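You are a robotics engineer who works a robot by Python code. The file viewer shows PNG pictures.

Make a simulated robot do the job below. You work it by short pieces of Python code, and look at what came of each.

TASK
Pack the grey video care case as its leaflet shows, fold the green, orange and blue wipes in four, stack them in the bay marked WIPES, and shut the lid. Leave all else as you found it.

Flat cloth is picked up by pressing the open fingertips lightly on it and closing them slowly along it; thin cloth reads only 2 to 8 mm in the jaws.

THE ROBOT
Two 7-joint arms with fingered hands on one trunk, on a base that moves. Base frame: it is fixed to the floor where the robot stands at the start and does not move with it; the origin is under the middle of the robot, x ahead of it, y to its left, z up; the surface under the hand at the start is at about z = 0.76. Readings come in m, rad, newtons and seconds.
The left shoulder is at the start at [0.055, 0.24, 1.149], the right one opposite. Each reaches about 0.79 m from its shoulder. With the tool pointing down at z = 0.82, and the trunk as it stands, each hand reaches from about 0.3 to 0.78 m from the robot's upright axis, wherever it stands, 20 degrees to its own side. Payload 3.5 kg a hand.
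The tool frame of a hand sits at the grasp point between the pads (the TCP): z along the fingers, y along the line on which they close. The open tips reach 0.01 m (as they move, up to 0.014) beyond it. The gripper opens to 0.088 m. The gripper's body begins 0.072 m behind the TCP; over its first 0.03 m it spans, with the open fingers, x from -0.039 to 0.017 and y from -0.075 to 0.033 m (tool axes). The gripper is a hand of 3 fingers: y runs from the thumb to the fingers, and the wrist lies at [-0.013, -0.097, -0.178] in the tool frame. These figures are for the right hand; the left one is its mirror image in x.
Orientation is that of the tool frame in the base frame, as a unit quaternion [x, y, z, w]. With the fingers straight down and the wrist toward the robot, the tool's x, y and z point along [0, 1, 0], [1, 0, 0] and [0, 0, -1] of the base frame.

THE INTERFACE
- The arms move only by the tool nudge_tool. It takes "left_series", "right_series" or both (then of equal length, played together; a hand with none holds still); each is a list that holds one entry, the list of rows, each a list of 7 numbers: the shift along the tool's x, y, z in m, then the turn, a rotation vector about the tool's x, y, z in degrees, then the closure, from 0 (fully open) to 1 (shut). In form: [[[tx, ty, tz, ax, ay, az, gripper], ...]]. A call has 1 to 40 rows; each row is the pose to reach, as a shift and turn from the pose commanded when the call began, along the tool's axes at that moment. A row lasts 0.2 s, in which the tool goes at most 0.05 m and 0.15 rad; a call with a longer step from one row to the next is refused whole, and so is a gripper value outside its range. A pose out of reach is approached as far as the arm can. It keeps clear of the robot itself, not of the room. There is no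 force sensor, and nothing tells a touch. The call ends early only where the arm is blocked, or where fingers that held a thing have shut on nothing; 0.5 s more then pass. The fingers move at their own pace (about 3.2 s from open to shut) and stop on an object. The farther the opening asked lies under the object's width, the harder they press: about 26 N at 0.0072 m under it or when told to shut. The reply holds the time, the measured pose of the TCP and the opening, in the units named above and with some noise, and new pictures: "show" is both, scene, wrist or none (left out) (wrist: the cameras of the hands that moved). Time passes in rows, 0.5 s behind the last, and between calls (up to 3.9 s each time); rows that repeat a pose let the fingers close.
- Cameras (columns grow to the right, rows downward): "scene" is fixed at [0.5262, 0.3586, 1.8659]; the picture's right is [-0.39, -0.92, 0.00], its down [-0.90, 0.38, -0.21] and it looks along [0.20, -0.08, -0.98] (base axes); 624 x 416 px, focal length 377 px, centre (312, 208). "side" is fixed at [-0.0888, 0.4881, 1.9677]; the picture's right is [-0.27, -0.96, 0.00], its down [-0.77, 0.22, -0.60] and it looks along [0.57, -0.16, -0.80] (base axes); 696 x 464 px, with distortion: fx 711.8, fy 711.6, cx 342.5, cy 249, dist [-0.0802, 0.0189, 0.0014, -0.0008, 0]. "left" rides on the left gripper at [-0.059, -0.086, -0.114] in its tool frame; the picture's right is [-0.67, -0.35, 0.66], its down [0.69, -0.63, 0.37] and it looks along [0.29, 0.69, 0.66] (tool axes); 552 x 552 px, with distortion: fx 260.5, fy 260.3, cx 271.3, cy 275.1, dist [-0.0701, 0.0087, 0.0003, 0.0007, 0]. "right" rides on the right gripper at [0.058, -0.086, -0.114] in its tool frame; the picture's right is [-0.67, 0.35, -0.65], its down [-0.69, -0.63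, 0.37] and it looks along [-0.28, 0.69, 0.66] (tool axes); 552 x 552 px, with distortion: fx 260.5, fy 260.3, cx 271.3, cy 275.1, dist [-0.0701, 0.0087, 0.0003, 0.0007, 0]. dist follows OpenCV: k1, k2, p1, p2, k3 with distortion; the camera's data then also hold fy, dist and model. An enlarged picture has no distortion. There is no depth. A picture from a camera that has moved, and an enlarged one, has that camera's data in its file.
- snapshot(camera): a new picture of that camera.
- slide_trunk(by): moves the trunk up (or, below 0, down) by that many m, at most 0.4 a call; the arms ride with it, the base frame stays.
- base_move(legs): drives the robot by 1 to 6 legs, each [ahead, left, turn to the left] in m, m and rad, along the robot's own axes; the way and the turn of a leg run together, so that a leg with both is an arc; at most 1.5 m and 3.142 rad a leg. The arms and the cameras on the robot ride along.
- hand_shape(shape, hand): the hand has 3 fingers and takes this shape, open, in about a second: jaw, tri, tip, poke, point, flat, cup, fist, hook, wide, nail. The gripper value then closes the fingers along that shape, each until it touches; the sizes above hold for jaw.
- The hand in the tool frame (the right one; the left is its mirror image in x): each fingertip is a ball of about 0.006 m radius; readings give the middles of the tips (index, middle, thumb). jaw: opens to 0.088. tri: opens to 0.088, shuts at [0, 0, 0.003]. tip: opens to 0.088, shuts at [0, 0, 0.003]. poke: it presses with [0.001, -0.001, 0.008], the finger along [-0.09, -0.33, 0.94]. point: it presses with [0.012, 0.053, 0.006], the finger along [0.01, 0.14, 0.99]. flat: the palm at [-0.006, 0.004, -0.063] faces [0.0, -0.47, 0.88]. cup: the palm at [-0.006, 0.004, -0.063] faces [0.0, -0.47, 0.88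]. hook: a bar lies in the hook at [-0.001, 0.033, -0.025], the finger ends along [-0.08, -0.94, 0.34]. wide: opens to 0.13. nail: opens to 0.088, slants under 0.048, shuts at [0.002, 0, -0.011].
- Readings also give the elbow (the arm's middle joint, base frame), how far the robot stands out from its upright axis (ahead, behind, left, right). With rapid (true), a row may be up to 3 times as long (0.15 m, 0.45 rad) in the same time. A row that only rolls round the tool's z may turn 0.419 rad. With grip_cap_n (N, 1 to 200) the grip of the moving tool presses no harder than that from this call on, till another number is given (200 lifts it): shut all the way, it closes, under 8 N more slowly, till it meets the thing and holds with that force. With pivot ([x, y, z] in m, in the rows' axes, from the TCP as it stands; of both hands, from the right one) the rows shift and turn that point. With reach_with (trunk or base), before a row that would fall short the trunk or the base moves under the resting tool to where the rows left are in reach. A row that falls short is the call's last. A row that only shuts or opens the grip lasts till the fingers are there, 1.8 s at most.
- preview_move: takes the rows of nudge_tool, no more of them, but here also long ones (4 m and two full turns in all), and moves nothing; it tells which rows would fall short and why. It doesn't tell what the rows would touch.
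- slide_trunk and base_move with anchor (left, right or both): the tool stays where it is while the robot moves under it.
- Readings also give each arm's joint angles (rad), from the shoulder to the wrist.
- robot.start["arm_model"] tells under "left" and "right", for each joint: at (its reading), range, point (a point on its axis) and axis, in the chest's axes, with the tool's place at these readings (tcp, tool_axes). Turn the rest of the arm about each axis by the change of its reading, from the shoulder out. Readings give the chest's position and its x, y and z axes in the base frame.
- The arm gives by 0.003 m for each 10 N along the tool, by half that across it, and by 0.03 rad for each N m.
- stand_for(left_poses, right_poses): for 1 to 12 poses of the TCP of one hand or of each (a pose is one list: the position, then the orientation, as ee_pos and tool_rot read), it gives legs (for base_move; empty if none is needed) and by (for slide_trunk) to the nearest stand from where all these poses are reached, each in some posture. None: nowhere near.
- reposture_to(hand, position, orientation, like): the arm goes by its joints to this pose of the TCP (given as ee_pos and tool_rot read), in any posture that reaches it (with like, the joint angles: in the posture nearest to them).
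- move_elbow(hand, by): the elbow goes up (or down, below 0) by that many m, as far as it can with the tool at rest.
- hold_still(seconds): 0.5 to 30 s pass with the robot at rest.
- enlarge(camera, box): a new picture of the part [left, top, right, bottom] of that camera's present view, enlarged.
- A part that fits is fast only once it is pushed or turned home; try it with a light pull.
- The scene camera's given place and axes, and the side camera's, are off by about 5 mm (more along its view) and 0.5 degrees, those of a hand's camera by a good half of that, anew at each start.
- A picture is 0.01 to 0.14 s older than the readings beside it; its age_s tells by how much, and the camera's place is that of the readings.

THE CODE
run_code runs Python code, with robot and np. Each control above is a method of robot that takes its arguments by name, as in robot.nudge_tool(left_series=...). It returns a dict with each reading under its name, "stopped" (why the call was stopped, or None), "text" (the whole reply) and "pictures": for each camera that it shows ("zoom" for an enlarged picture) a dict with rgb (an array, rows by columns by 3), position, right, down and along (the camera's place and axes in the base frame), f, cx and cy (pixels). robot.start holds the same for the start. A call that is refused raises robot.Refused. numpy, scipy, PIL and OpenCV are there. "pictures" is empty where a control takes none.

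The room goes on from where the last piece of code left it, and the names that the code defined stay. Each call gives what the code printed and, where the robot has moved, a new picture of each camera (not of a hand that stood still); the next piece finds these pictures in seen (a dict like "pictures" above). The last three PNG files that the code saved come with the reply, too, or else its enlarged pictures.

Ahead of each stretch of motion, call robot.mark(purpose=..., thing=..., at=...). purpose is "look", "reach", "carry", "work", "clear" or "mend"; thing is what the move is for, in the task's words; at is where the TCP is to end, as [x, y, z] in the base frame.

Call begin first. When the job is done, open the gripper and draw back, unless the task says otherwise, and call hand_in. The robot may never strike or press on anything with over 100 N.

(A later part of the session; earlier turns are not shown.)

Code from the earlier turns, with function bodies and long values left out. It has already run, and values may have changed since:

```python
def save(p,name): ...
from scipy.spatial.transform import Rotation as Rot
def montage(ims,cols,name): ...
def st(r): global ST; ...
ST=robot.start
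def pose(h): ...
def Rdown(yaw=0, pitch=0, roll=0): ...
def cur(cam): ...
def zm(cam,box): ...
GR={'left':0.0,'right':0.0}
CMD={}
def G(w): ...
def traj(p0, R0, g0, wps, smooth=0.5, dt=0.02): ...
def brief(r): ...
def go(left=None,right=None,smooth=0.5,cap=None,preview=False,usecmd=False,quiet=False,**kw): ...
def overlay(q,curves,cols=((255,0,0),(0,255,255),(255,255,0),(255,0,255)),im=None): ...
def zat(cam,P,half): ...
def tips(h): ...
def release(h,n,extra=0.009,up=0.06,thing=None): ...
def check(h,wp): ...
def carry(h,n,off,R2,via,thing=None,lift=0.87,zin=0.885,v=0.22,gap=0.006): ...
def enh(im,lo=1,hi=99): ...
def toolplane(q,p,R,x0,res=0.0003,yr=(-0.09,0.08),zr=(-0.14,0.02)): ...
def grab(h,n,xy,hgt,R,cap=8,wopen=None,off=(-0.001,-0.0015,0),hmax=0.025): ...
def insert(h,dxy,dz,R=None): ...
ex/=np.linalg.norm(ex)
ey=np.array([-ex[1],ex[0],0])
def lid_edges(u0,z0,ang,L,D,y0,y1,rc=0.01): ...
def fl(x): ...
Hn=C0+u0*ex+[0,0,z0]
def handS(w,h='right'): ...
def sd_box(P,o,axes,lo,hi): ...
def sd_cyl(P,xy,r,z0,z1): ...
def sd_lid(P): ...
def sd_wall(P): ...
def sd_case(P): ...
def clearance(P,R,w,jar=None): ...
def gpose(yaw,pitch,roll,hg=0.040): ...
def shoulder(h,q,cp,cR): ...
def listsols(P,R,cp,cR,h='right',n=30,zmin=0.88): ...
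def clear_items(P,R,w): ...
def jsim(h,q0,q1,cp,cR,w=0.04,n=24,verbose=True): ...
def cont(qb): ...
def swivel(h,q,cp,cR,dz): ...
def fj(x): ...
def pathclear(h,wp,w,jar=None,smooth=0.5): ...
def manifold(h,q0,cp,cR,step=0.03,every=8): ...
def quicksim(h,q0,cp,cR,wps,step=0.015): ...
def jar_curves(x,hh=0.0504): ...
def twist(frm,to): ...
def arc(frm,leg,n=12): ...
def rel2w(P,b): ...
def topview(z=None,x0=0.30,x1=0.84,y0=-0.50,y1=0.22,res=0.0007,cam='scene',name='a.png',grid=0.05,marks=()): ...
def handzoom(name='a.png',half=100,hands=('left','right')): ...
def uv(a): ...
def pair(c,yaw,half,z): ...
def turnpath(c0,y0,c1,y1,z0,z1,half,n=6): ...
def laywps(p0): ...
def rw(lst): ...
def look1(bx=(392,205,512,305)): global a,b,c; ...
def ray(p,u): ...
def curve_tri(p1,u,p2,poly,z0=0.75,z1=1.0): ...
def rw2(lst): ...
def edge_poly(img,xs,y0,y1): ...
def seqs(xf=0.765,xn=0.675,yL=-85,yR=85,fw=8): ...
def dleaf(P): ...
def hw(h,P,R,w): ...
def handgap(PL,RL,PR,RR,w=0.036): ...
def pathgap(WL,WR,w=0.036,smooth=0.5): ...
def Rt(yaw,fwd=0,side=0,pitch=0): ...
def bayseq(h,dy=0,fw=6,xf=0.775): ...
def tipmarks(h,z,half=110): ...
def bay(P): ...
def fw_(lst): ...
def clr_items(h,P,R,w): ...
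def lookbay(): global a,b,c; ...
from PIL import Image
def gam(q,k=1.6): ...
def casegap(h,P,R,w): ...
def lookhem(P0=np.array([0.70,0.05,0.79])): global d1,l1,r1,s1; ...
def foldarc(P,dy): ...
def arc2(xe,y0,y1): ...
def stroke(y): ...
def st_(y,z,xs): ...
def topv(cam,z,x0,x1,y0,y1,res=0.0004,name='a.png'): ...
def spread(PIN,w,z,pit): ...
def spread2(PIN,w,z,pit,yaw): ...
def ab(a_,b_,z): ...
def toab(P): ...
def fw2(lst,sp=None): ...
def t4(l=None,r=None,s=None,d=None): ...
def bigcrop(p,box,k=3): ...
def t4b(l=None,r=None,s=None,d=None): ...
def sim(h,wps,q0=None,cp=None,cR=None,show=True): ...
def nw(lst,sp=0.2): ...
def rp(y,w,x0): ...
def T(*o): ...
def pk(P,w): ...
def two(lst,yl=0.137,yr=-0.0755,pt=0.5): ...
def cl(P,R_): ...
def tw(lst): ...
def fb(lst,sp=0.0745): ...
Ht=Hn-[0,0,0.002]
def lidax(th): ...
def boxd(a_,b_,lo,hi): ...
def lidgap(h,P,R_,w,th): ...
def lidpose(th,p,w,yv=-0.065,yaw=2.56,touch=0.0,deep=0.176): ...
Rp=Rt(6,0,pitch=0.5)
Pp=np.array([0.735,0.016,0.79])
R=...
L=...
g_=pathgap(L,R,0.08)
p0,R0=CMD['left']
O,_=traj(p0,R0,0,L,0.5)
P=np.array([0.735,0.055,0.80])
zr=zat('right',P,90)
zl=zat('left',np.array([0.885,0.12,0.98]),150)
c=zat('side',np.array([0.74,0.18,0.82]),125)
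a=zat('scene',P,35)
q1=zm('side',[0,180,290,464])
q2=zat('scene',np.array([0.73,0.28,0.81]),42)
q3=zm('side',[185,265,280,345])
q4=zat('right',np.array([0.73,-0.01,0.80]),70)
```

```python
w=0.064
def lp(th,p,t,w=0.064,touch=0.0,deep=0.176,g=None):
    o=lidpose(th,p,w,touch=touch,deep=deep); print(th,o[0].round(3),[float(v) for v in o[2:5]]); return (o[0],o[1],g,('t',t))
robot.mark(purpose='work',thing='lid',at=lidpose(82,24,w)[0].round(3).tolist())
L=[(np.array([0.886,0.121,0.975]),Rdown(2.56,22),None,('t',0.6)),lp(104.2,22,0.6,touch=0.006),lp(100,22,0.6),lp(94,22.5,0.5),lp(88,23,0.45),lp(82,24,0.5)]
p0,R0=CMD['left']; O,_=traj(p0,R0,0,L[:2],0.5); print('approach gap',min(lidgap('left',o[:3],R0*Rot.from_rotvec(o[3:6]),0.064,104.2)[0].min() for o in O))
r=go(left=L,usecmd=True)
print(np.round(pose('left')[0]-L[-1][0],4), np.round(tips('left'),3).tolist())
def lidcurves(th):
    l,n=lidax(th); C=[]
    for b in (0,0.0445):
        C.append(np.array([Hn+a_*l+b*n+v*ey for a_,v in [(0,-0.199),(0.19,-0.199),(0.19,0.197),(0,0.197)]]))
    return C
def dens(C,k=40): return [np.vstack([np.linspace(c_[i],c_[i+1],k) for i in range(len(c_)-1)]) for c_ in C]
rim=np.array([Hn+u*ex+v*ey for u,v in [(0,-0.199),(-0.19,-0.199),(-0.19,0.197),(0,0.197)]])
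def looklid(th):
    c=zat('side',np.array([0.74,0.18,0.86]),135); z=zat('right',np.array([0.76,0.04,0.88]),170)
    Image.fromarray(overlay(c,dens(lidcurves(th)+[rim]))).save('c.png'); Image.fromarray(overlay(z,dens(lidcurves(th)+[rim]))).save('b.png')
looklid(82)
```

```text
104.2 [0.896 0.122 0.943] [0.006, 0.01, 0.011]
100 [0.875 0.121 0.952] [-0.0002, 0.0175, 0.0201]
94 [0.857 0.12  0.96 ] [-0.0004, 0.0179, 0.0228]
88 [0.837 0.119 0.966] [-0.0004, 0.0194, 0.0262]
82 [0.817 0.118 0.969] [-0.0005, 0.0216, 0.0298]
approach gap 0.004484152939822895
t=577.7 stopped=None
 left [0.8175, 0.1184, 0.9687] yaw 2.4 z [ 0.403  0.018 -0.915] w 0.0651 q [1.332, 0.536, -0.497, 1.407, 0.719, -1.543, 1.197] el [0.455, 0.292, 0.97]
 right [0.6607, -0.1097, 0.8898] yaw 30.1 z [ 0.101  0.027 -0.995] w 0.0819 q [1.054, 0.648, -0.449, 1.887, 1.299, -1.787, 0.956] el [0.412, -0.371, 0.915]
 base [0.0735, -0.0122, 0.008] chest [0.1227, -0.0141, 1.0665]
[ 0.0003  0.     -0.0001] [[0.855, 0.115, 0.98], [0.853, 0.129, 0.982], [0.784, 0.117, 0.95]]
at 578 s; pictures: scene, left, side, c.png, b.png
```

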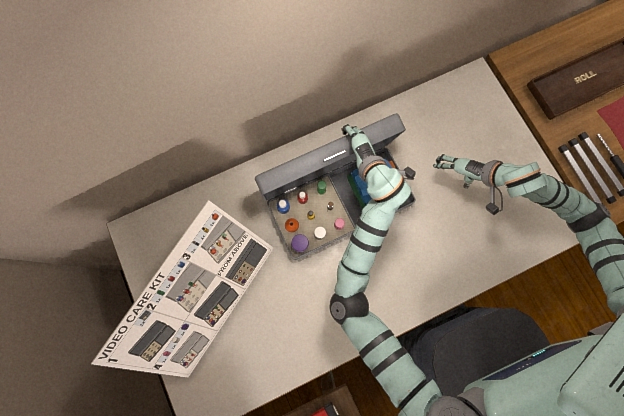

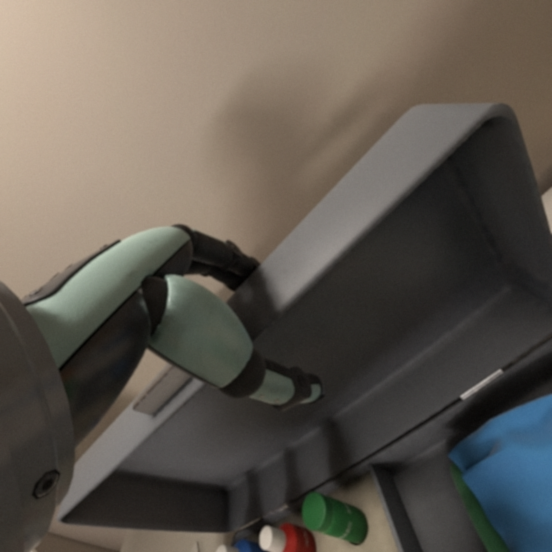

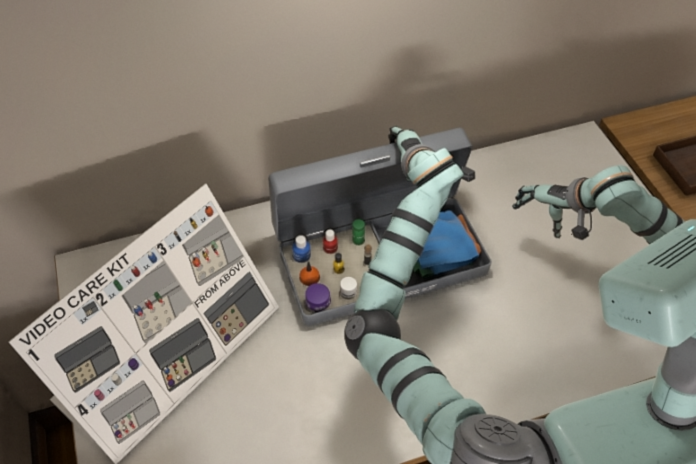

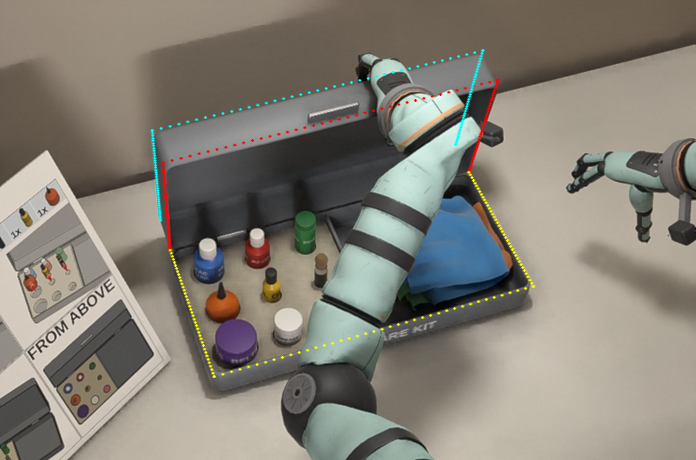

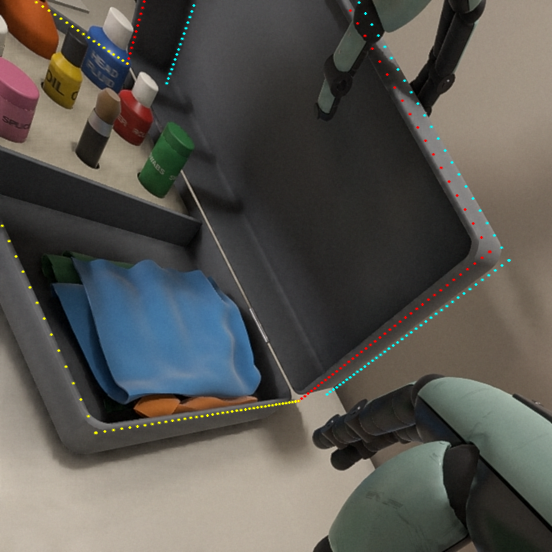

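```python
L=[lp(75,25,0.5,0.056,deep=0.173,g=G(0.056)),lp(67,26.5,0.5,0.056,deep=0.172),lp(59,28,0.5,0.056,deep=0.172),lp(51,30,0.5,0.058,deep=0.172,g=G(0.058)),lp(43,32,0.55,0.062,deep=0.172,g=G(0.062)),lp(35,34,0.6,0.068,deep=0.172,g=G(0.068))]
robot.mark(purpose='work',thing='lid',at=L[-1][0].round(3).tolist())
check('left',L)
r=go(left=L,usecmd=True)
print(np.round(pose('left')[0]-L[-1][0],4), np.round(tips('left'),3).tolist())
looklid(35)
```

```text
75 [0.798 0.118 0.969] [-0.0, 0.015, 0.0308]
67 [0.773 0.116 0.966] [-0.0004, 0.0127, 0.0349]
59 [0.752 0.115 0.956] [-0.0002, 0.0104, 0.0298]
51 [0.733 0.115 0.941] [-0.0004, 0.0096, 0.0287]
43 [0.717 0.114 0.924] [-0.0, 0.0085, 0.0219]
35 [0.704 0.113 0.903] [-0.0002, 0.0077, 0.0149]
sim [ 0.93  0.59 -0.58  1.98  0.41 -1.65  1.46] err 0.0 (0.53, 4) elbow zmin 0.878
t=582.7 stopped=None
 left [0.7041, 0.1136, 0.9032] yaw 2.3 z [ 0.556  0.023 -0.831] w 0.0659 q [0.937, 0.599, -0.579, 1.988, 0.421, -1.655, 1.464] el [0.384, 0.342, 0.88]
 right [0.6606, -0.1093, 0.8894] yaw 30.1 z [ 0.101  0.027 -0.995] w 0.0819 q [1.054, 0.646, -0.45, 1.883, 1.295, -1.784, 0.955] el [0.412, -0.371, 0.915]
 base [0.0735, -0.0122, 0.008] chest [0.1217, -0.0139, 1.0667]
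[ 0.0005  0.0003 -0.0002] [[0.739, 0.11, 0.922], [0.738, 0.125, 0.923], [0.672, 0.113, 0.88]]
at 583 s; pictures: scene, left, side, c.png, b.png
```

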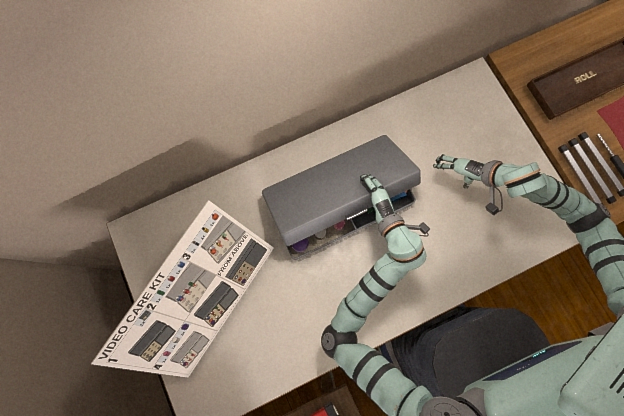

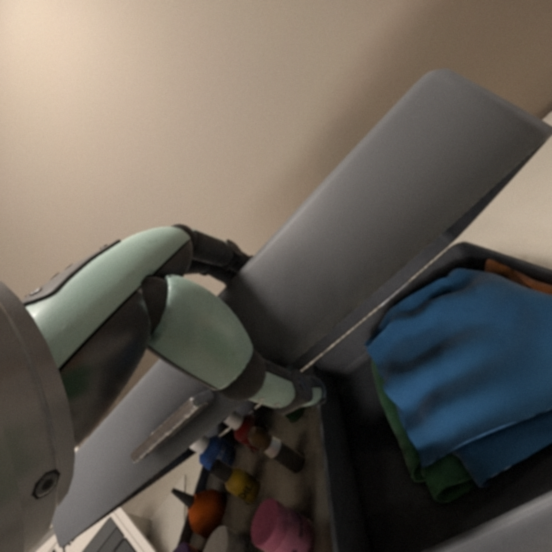

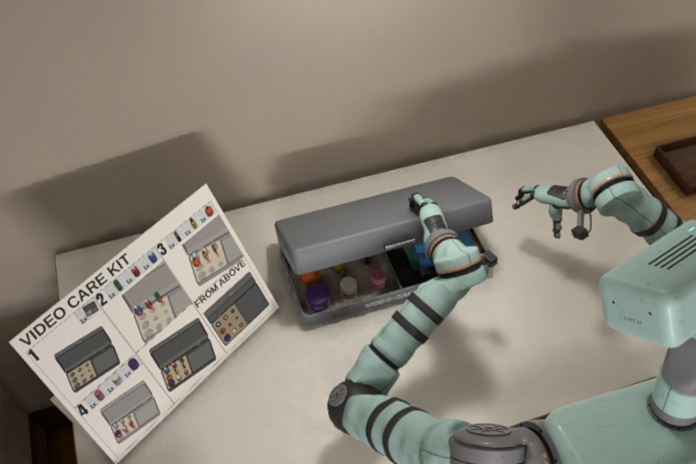

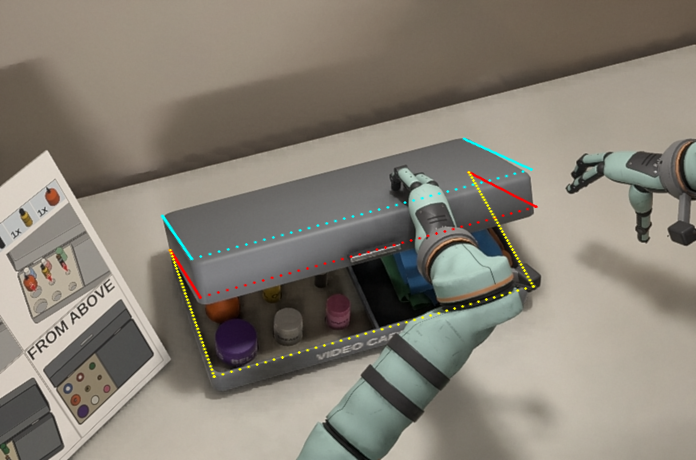

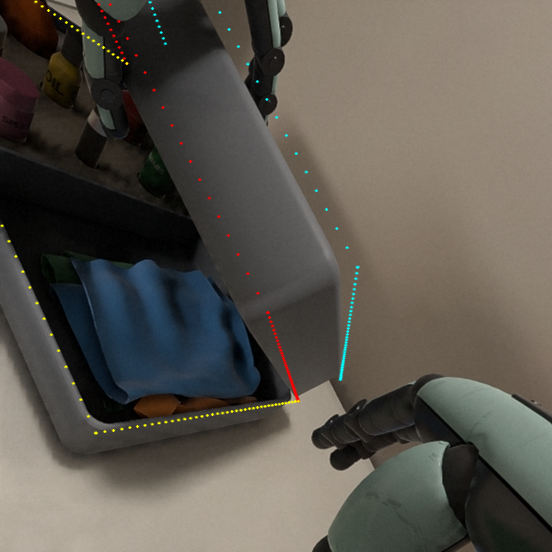

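```python
def thumbpose(th,p,w,depth,yv=-0.065):
    R_=Rdown(2.56,p); l,n=lidax(th); tb0=R_.apply([0,-w/2-0.006,0.002])
    for b in np.arange(-0.04,0.02,0.0003):
        P=Ht+(0.19-depth)*l+b*n+yv*ey-tb0; g,loc,a_,b_=lidgap('left',P,R_,w,th)
        tb=(loc[:,1]<-0.02)&(loc[:,2]>-0.06)&(np.abs(loc[:,0])<0.005)
        if g[tb].min()<=0:
            return P,R_,dict(fing=round(float(g[~tb].min()),4),front=casegap('left',P,R_,w)['front'],tip=(P+tb0).round(3).tolist())
for th,p,w_,d in [(31,34,0.066,0.02),(26,36,0.074,0.015),(20,38,0.082,0.011),(14,40,0.086,0.007),(9,40,0.086,0.004),(6.5,40,0.086,0.001),(5,40,0.086,-0.003),(4,40,0.086,-0.006)]:
    o=thumbpose(th,p,w_,d); print(th,None if o is None else (o[0].round(4),o[2]))
```

```text
31 (array([0.7027, 0.1133, 0.8965]), {'fing': 0.0024, 'front': 0.069, 'tip': [0.672, 0.112, 0.873]})
26 (array([0.6943, 0.1129, 0.8873]), {'fing': 0.0064, 'front': 0.054, 'tip': [0.661, 0.111, 0.86]})
20 (array([0.6867, 0.1125, 0.873 ]), {'fing': 0.0083, 'front': 0.034, 'tip': [0.651, 0.111, 0.842]})
14 (array([0.68  , 0.1122, 0.8585]), {'fing': 0.0084, 'front': 0.016, 'tip': [0.644, 0.111, 0.826]})
9 (array([0.6758, 0.1121, 0.8451]), {'fing': 0.0051, 'front': 0.003, 'tip': [0.64, 0.11, 0.812]})
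6.5 (array([0.6727, 0.1119, 0.8397]), {'fing': 0.0046, 'front': -0.003, 'tip': [0.637, 0.11, 0.807]})
5 (array([0.6692, 0.1118, 0.8408]), {'fing': 0.0085, 'front': -0.001, 'tip': [0.633, 0.11, 0.808]})
4 (array([0.6664, 0.1116, 0.8424]), {'fing': 0.0121, 'front': 0.002, 'tip': [0.63, 0.11, 0.809]})
at 583 s; pictures: none, as the robot has not moved
```

```python
def tp(th,p,w_,d,t,dz=0):
    o=thumbpose(th,p,w_,d); return (o[0]+[0,0,dz],o[1],G(w_),('t',t))
L=[tp(26,36,0.074,0.015,0.7),tp(20,38,0.082,0.011,0.55),tp(14,40,0.086,0.007,0.55),tp(9.5,40,0.086,0.004,0.6)]
Pe,Re=L[-1][:2]
L+=[(Pe+[-0.012,0,-0.001],Re,None,('t',0.9)),(Pe+[-0.03,0,0.003],Re,None,('t',0.6))]
robot.mark(purpose='work',thing='lid',at=L[-1][0].round(3).tolist())
check('left',L)
r=go(left=L,usecmd=True)
print(np.round(pose('left')[0]-L[-1][0],4))
looklid(0)
zl=zat('left',np.array([0.635,0.10,0.81]),170); save(zl,'a.png')
```

```text
sim [ 0.72  0.62 -0.72  2.13  0.07 -1.58  1.59] err 0.0 (0.39, 4) elbow zmin 0.842
t=587.5 stopped=None
 left [0.6471, 0.1126, 0.849] yaw 2.2 z [ 0.64   0.029 -0.767] w 0.0819 q [0.719, 0.623, -0.714, 2.136, 0.082, -1.585, 1.587] el [0.328, 0.361, 0.841]
 right [0.6608, -0.1093, 0.8894] yaw 30.1 z [ 0.101  0.027 -0.995] w 0.0819 q [1.054, 0.646, -0.45, 1.883, 1.295, -1.784, 0.953] el [0.412, -0.371, 0.915]
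 base [0.0735, -0.0122, 0.008] chest [0.1218, -0.0139, 1.0666]
[ 0.0012  0.0005 -0.0007]
at 587 s; pictures: scene, left, side, c.png, b.png, a.png
```

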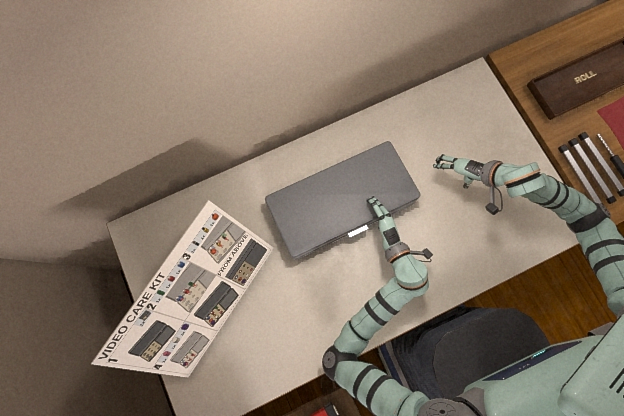

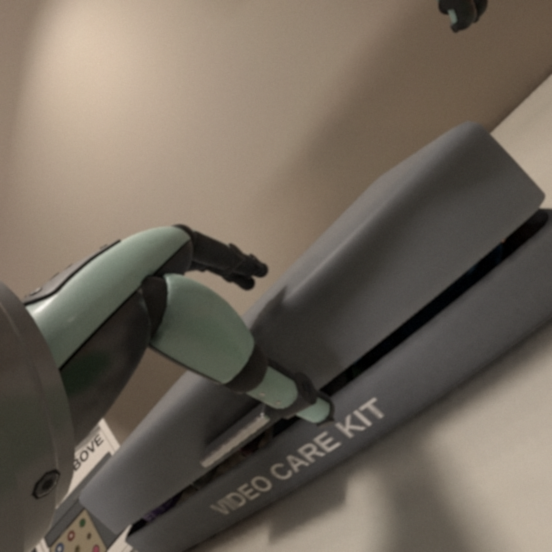

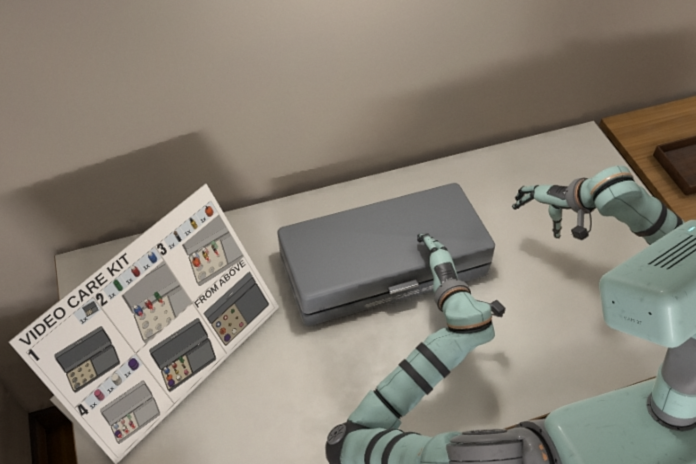

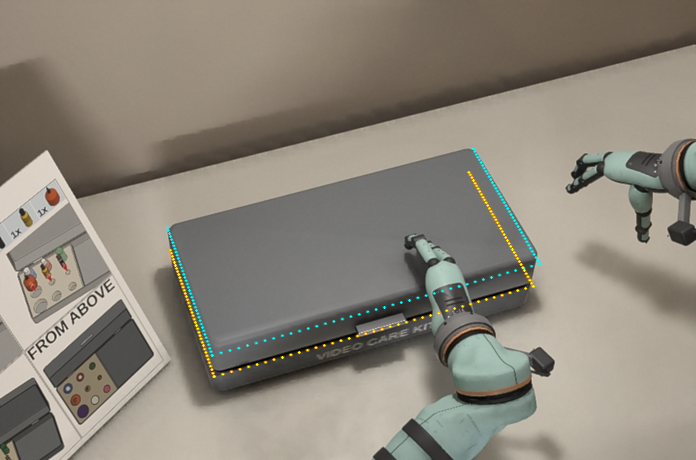

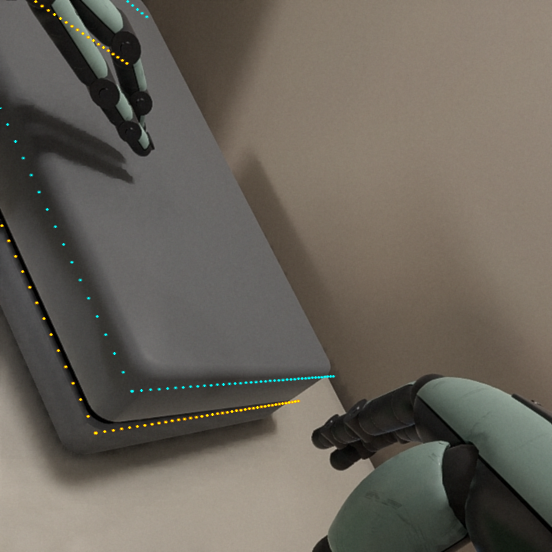

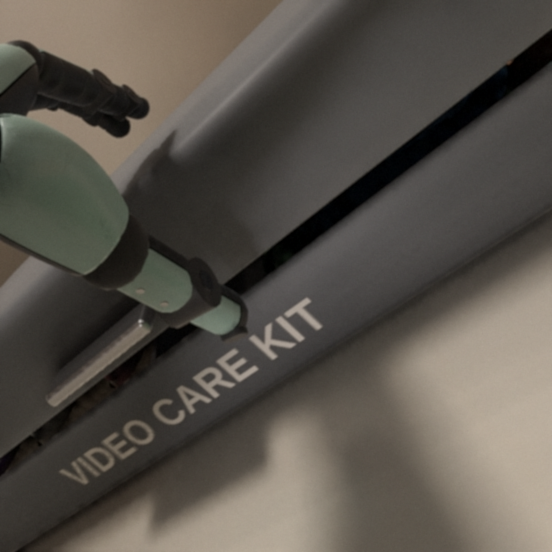

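```python
pL,RL=CMD['left']
Rq=Rdown(0,3); Pq=np.array([0.657,0.165,0.8535])
robot.mark(purpose='work',thing='lid',at=Pq.round(3).tolist())
L=[(pL+[-0.006,0.002,0.035],Rdown(2,33),1.0,('t',0.7)),(np.array([0.642,0.14,0.905]),Rdown(1,16),None,('t',0.9)),(Pq+[0,0,0.032],Rq,None,('t',1.0)),(Pq+[0,0,0.016],Rq,None,('t',0.6)),(Pq+[0,0,0.008],Rq,None,('t',0.5)),(Pq,Rq,None,('t',0.9))]
check('left',L)
O,_=traj(pL,RL,GR['left'],L[:4],0.5)
print([round(float(min(lidgap('left',o[:3],RL*Rot.from_rotvec(o[3:6]),w_,2.5)[0].min() for w_ in ([0.085,max(0,0.085-0.0275*0.2*i)] if i<4 else [max(0,0.085-0.0275*0.2*(i-3)),max(0,0.085-0.0275*0.2*i)]))),3) for i,o in enumerate(O)])
```

```text
sim [ 0.87  0.54 -0.28  1.93  1.09 -2.1   1.33] err 0.0 (0.32, 4) elbow zmin 0.843
[0.02, 0.019, 0.02, 0.021, 0.022, 0.025, 0.028, 0.032, 0.036, 0.037, 0.034, 0.031, 0.027, 0.024, 0.02, 0.016, 0.011, 0.008, 0.008]
at 587 s; pictures: none, as the robot has not moved
```

```python
r=go(left=L,usecmd=True)
print(np.round(pose('left')[0]-Pq,4), np.round(tips('left'),4).tolist())
def lookgap():
    zl=zat('left',np.array([0.635,0.10,0.805]),150); zr=zat('right',np.array([0.645,0.0,0.805]),80); montage([zl['rgb'],zr['rgb']],2,'b.png')
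    c=zat('side',np.array([0.66,0.19,0.81]),115); save(c,'c.png')
lookgap()
```

```text
t=592.8 stopped=None
 left [0.6582, 0.1649, 0.8586] yaw -0.0 z [ 0.055  0.001 -0.998] w 0.0 q [0.88, 0.52, -0.262, 1.932, 1.1, -2.135, 1.335] el [0.374, 0.331, 0.864]
 right [0.66, -0.1098, 0.8896] yaw 30.1 z [ 0.101  0.027 -0.995] w 0.0819 q [1.054, 0.644, -0.45, 1.881, 1.293, -1.782, 0.951] el [0.412, -0.371, 0.915]
 base [0.0735, -0.0122, 0.008] chest [0.1204, -0.0145, 1.0667]
[ 0.0012 -0.0001  0.0051] [[0.6557, 0.1598, 0.8573], [0.6594, 0.1732, 0.8574], [0.6575, 0.1663, 0.8585]]
at 593 s; pictures: scene, left, side, b.png, c.png
```

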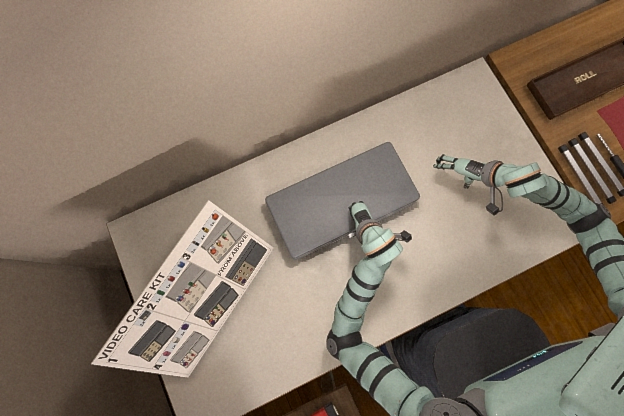

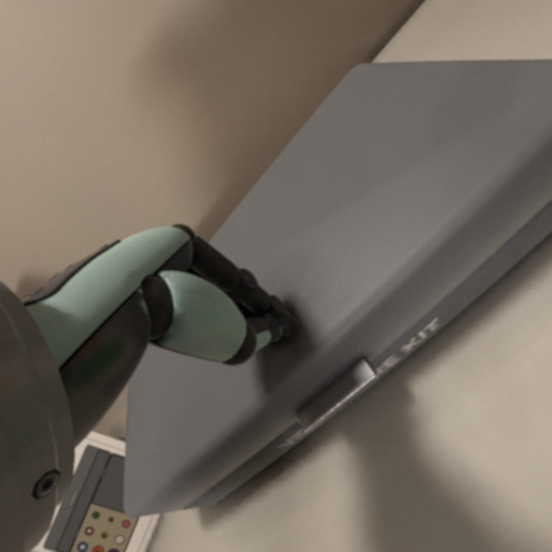

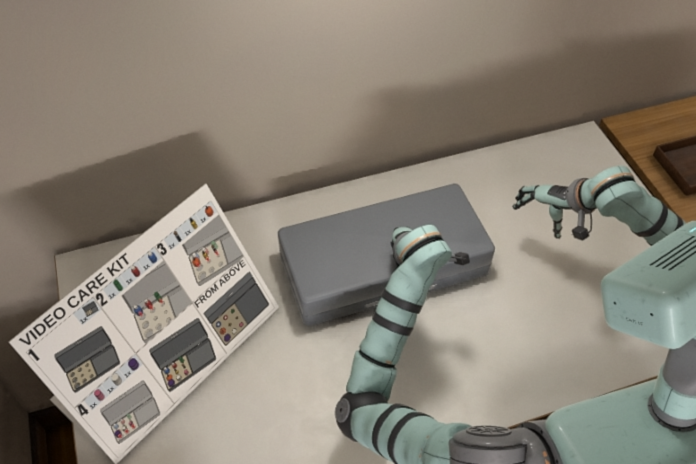

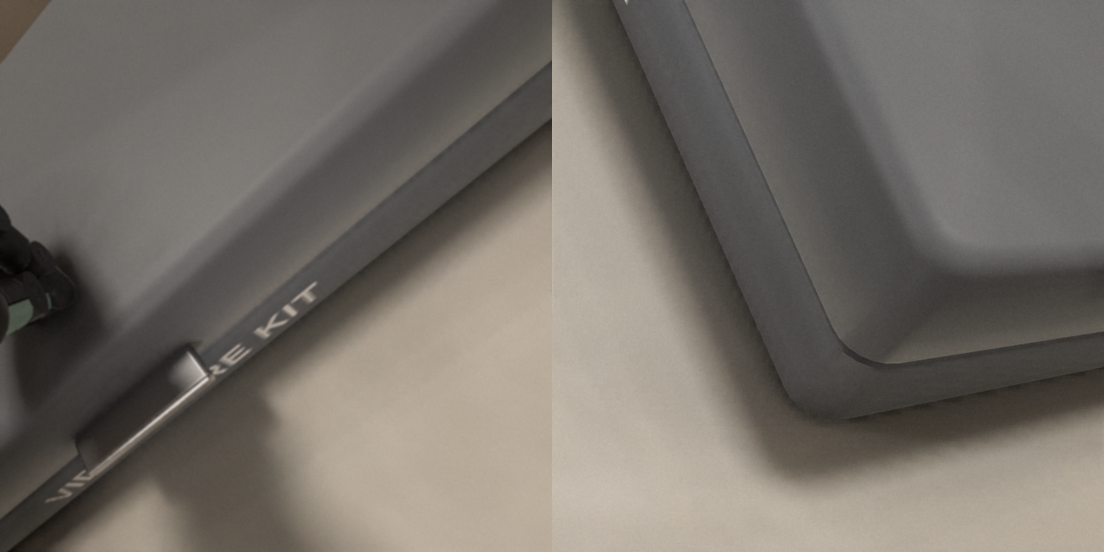

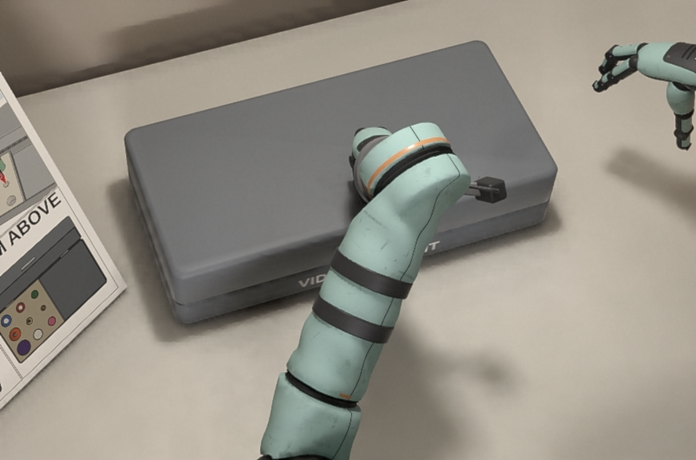

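```python
z_before=zat('right',np.array([0.642,-0.015,0.803]),40)
p1=pose('left')[0].copy()
r=go(left=[(Pq+[0,0,-0.004],Rq,None,('t',0.7))],usecmd=True)
print(np.round(pose('left')[0]-p1,4), np.round(tips('left'),4).tolist())
z_after=zat('right',np.array([0.642,-0.015,0.803]),40)
montage([z_before['rgb'],z_after['rgb']],2,'a.png')
```

```text
t=594.3 stopped=None
 left [0.6581, 0.1649, 0.8586] yaw 0.0 z [ 0.057  0.    -0.998] w 0.0 q [0.878, 0.52, -0.262, 1.929, 1.093, -2.124, 1.328] el [0.374, 0.331, 0.864]
 right [0.6593, -0.1099, 0.8901] yaw 30.1 z [ 0.104  0.028 -0.994] w 0.0819 q [1.054, 0.644, -0.45, 1.88, 1.293, -1.782, 0.949] el [0.412, -0.37, 0.915]
 base [0.0735, -0.0122, 0.008] chest [0.1191, -0.0147, 1.0668]
[-0.0001  0.      0.    ] [[0.6556, 0.1598, 0.8573], [0.6593, 0.1732, 0.8574], [0.6574, 0.1663, 0.8585]]
at 594 s; pictures: scene, side, a.png
```

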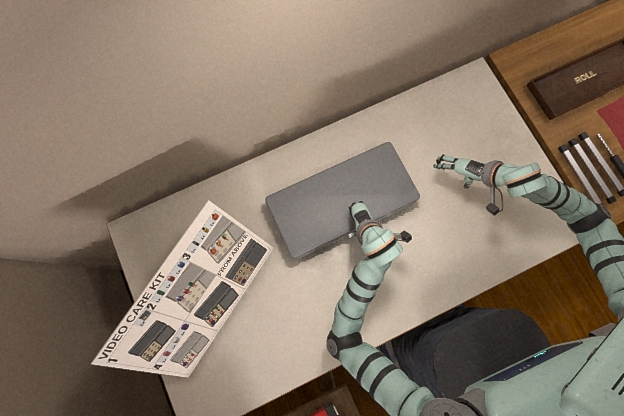

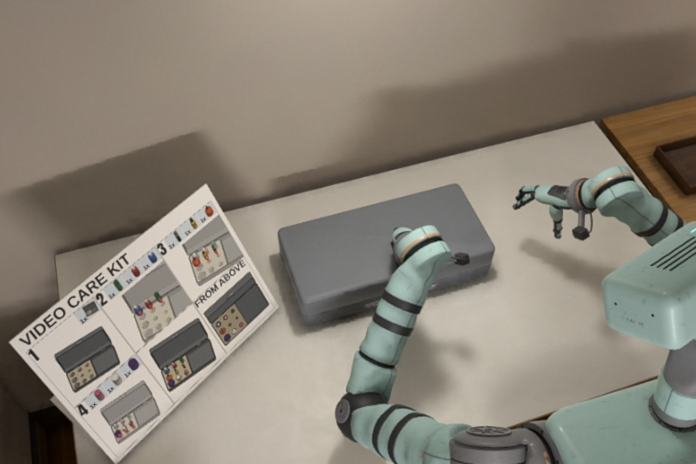

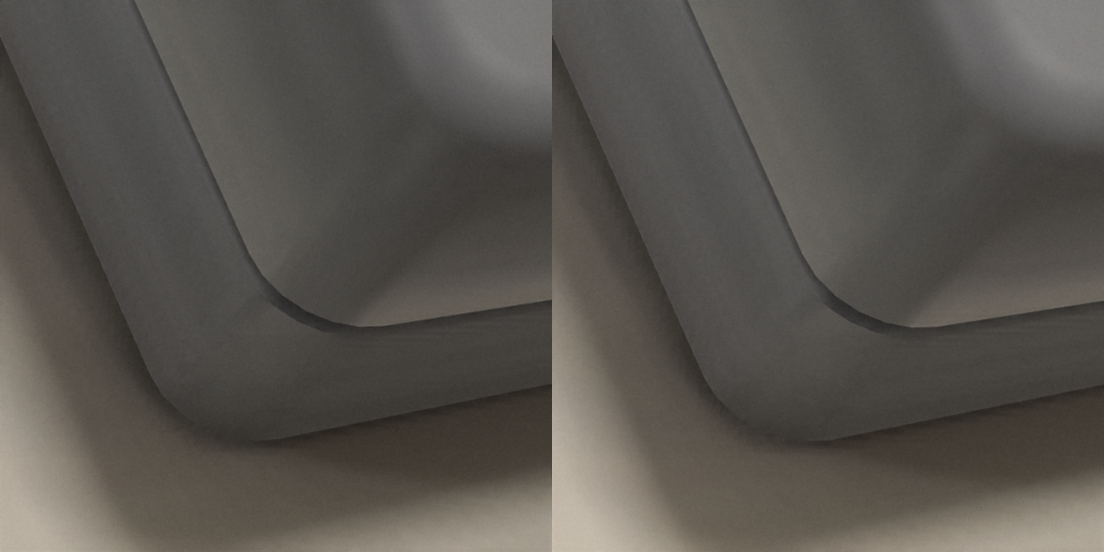

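```python
robot.mark(purpose='clear',thing='lid',at=[0.585,0.2,0.90])
L=[(Pq+[0,0,0.025],Rq,None,('t',0.7)),(np.array([0.62,0.18,0.90]),Rdown(-4,3),0.0,('t',0.8)),(np.array([0.56,0.20,0.91]),Rdown(-12,0),None,('t',1.0))]
check('left',L)
r=go(left=L,usecmd=True)
z_free=zat('right',np.array([0.642,-0.015,0.803]),40)
montage([z_after['rgb'],z_free['rgb']],2,'a.png')
zl=zat('left',np.array([0.635,0.13,0.805]),150); save(zl,'b.png')
c=zat('side',np.array([0.70,0.19,0.81]),125); Image.fromarray(overlay(c,dens([rim]))).save('c.png')
```

```text
sim [ 0.79  0.73 -0.09  2.27  1.69 -2.42  1.49] err 0.0 (0.24, 4) elbow zmin 0.867
t=597.7 stopped=None
 left [0.5606, 0.201, 0.9103] yaw -12.0 z [-0.005  0.003 -1.   ] w 0.0823 q [0.799, 0.752, -0.099, 2.286, 1.728, -2.438, 1.531] el [0.348, 0.399, 0.889]
 right [0.6607, -0.109, 0.8896] yaw 30.1 z [ 0.101  0.027 -0.995] w 0.0819 q [1.054, 0.646, -0.45, 1.883, 1.295, -1.784, 0.953] el [0.412, -0.371, 0.915]
 base [0.0735, -0.0122, 0.008] chest [0.1218, -0.0135, 1.0668]
at 598 s; pictures: scene, left, side, a.png, b.png, c.png
```

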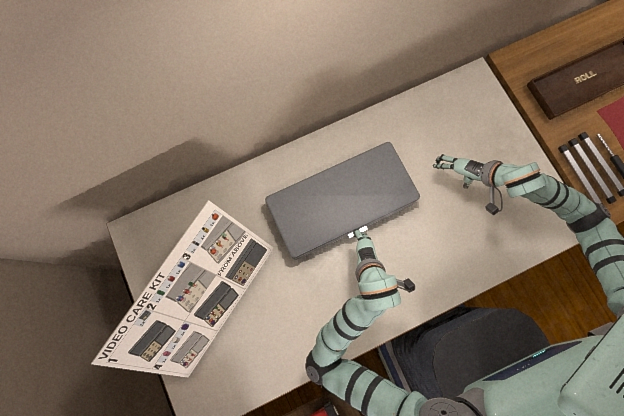

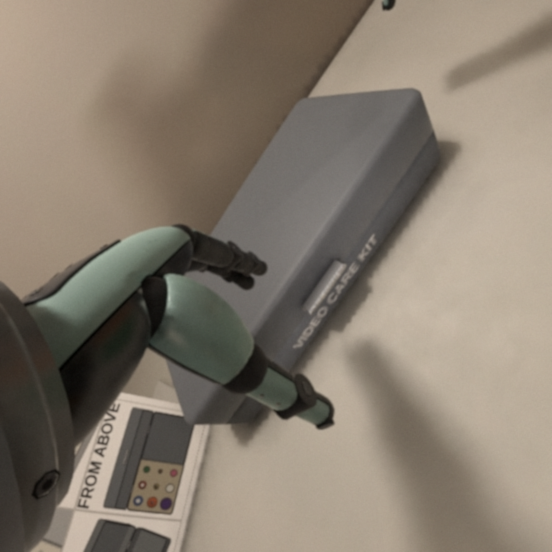

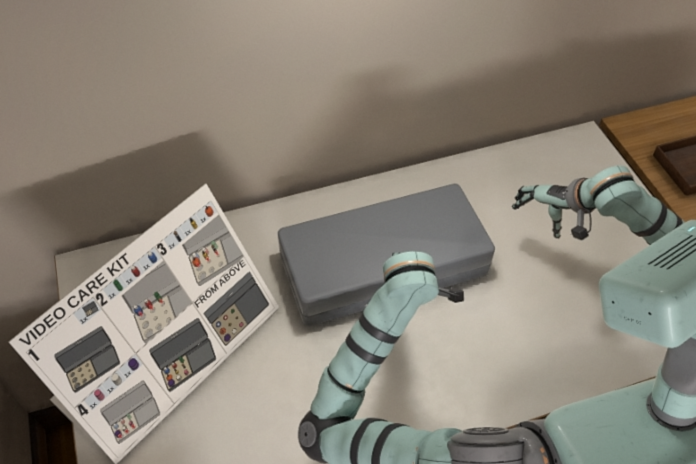

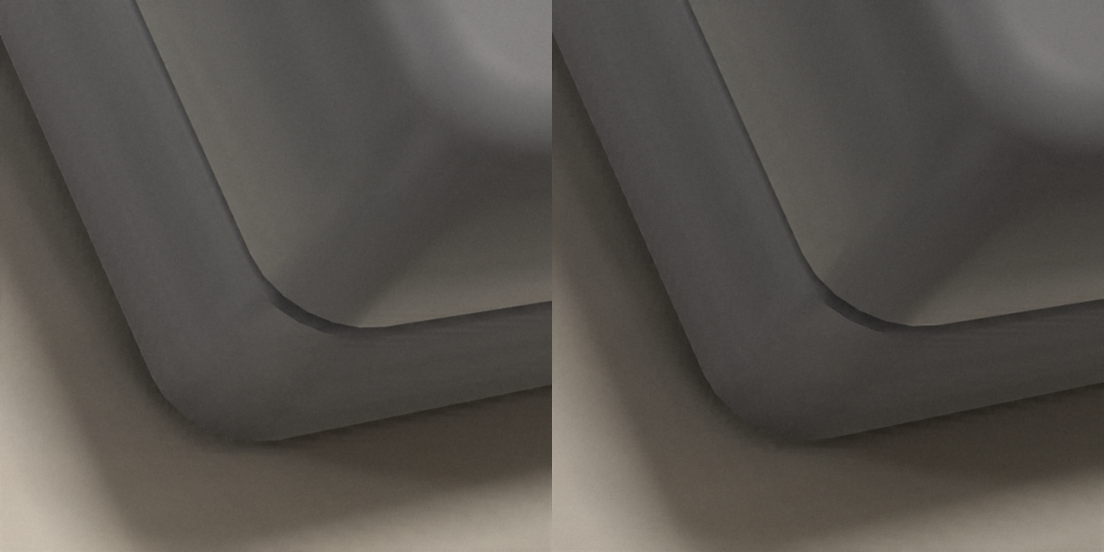

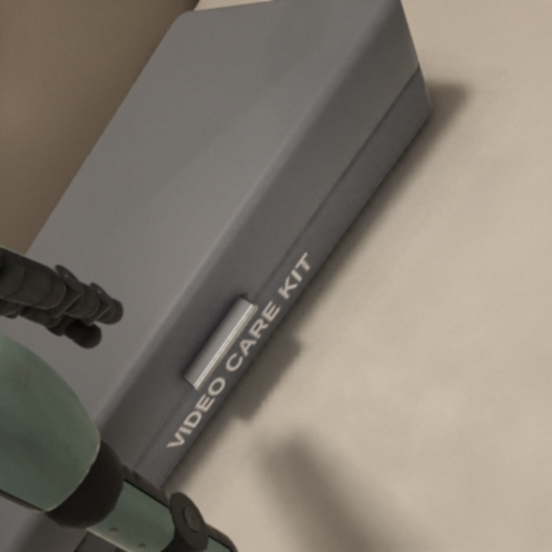

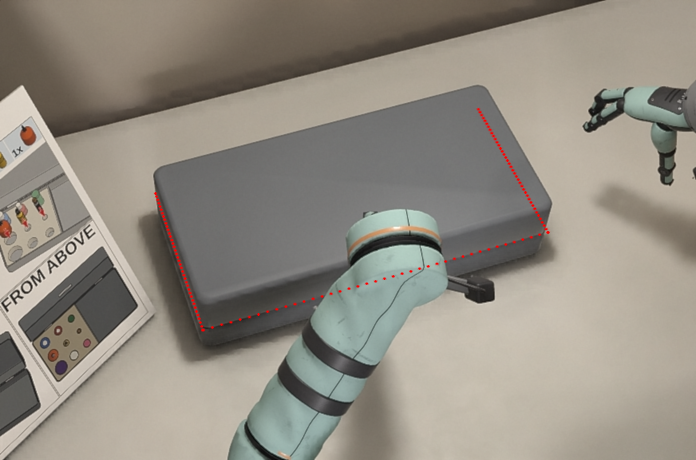

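```python
robot.mark(purpose='clear',thing='video care case',at=[0.46,0.2,0.91])
r=robot.base_move(legs=[[-0.10,0,0]]); st({**ST,**r}); brief(ST)
c=zat('side',np.array([0.70,0.19,0.81]),135); save(c,'c.png')
zr=zat('right',np.array([0.72,-0.01,0.803]),130); zl=zat('left',np.array([0.635,0.18,0.805]),190); montage([zl['rgb'],zr['rgb']],2,'b.png')
s0=robot.start['pictures']['scene']['rgb']; s1=cur('scene')['rgb']
Image.fromarray(np.vstack([s0,s1])).save('a.png')
```

```text
t=599.5 stopped=None
 left [0.4609, 0.2004, 0.9092] yaw -12.0 z [-0.003  0.    -1.   ] w 0.0823 q [0.794, 0.745, -0.096, 2.286, 1.717, -2.435, 1.522] el [0.246, 0.397, 0.887]
 right [0.5609, -0.1097, 0.8888] yaw 30.1 z [ 0.1    0.025 -0.995] w 0.0819 q [1.054, 0.644, -0.45, 1.881, 1.293, -1.782, 0.951] el [0.311, -0.371, 0.915]
 base [-0.0285, -0.0149, 0.008] chest [0.0217, -0.0142, 1.0667]
at 599 s; pictures: scene, right, left, side, c.png, b.png, a.png
```

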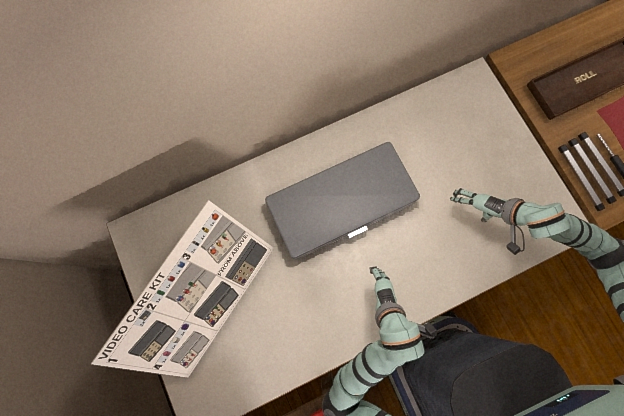

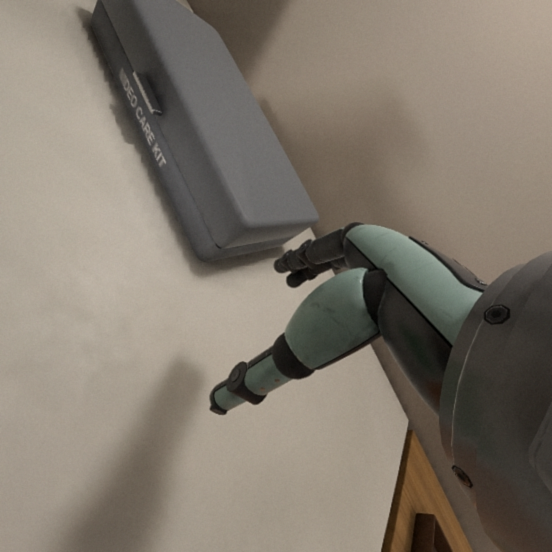

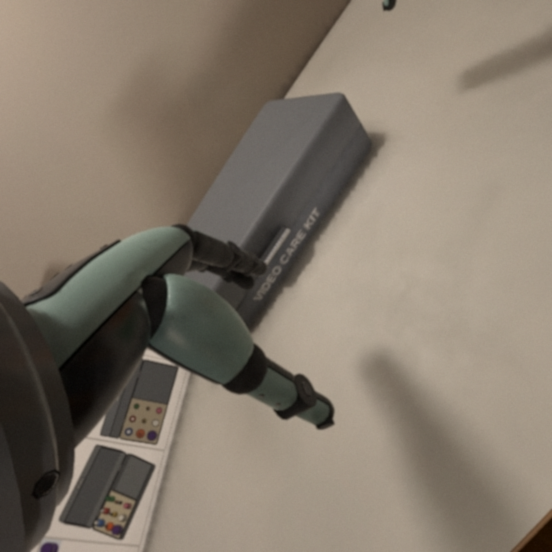

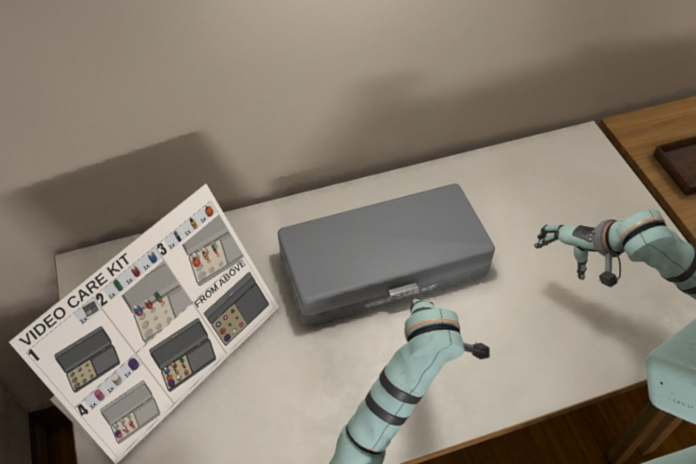

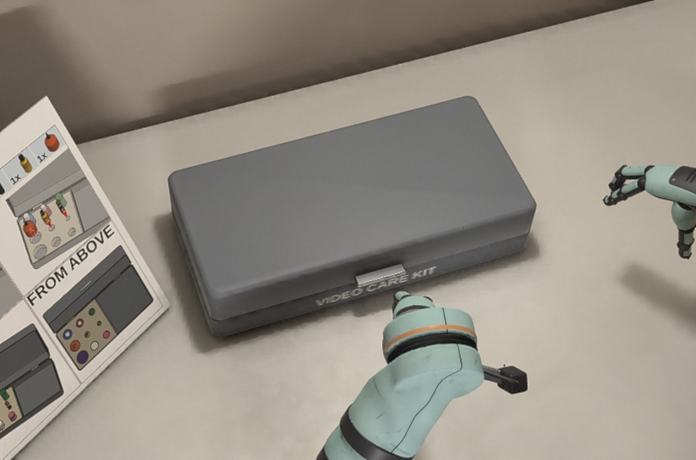

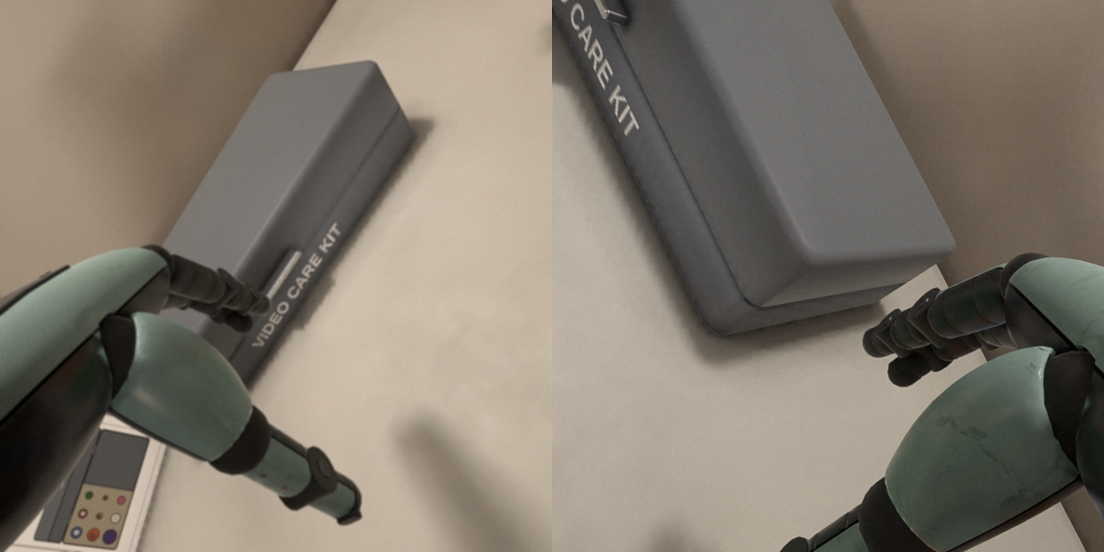

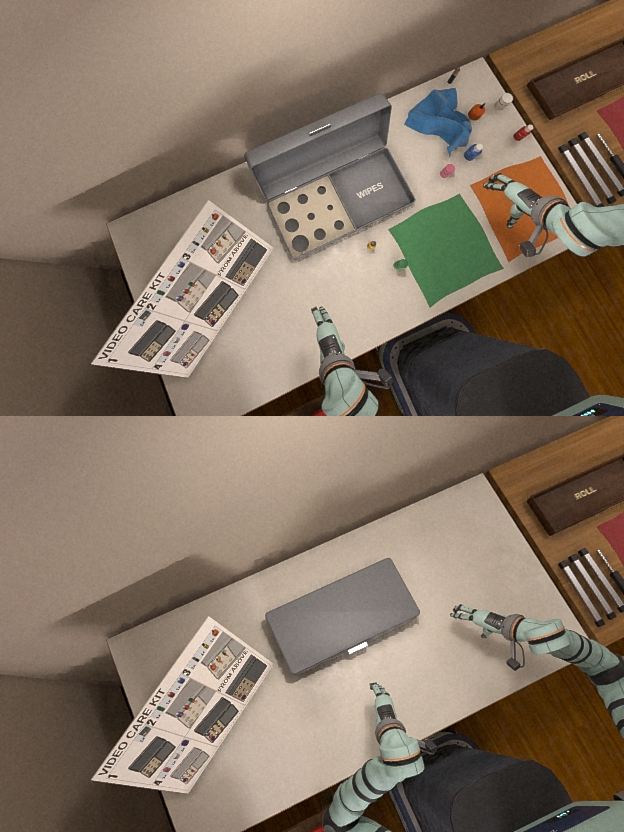

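Request:
hand_in()

```text
Handed in.
```

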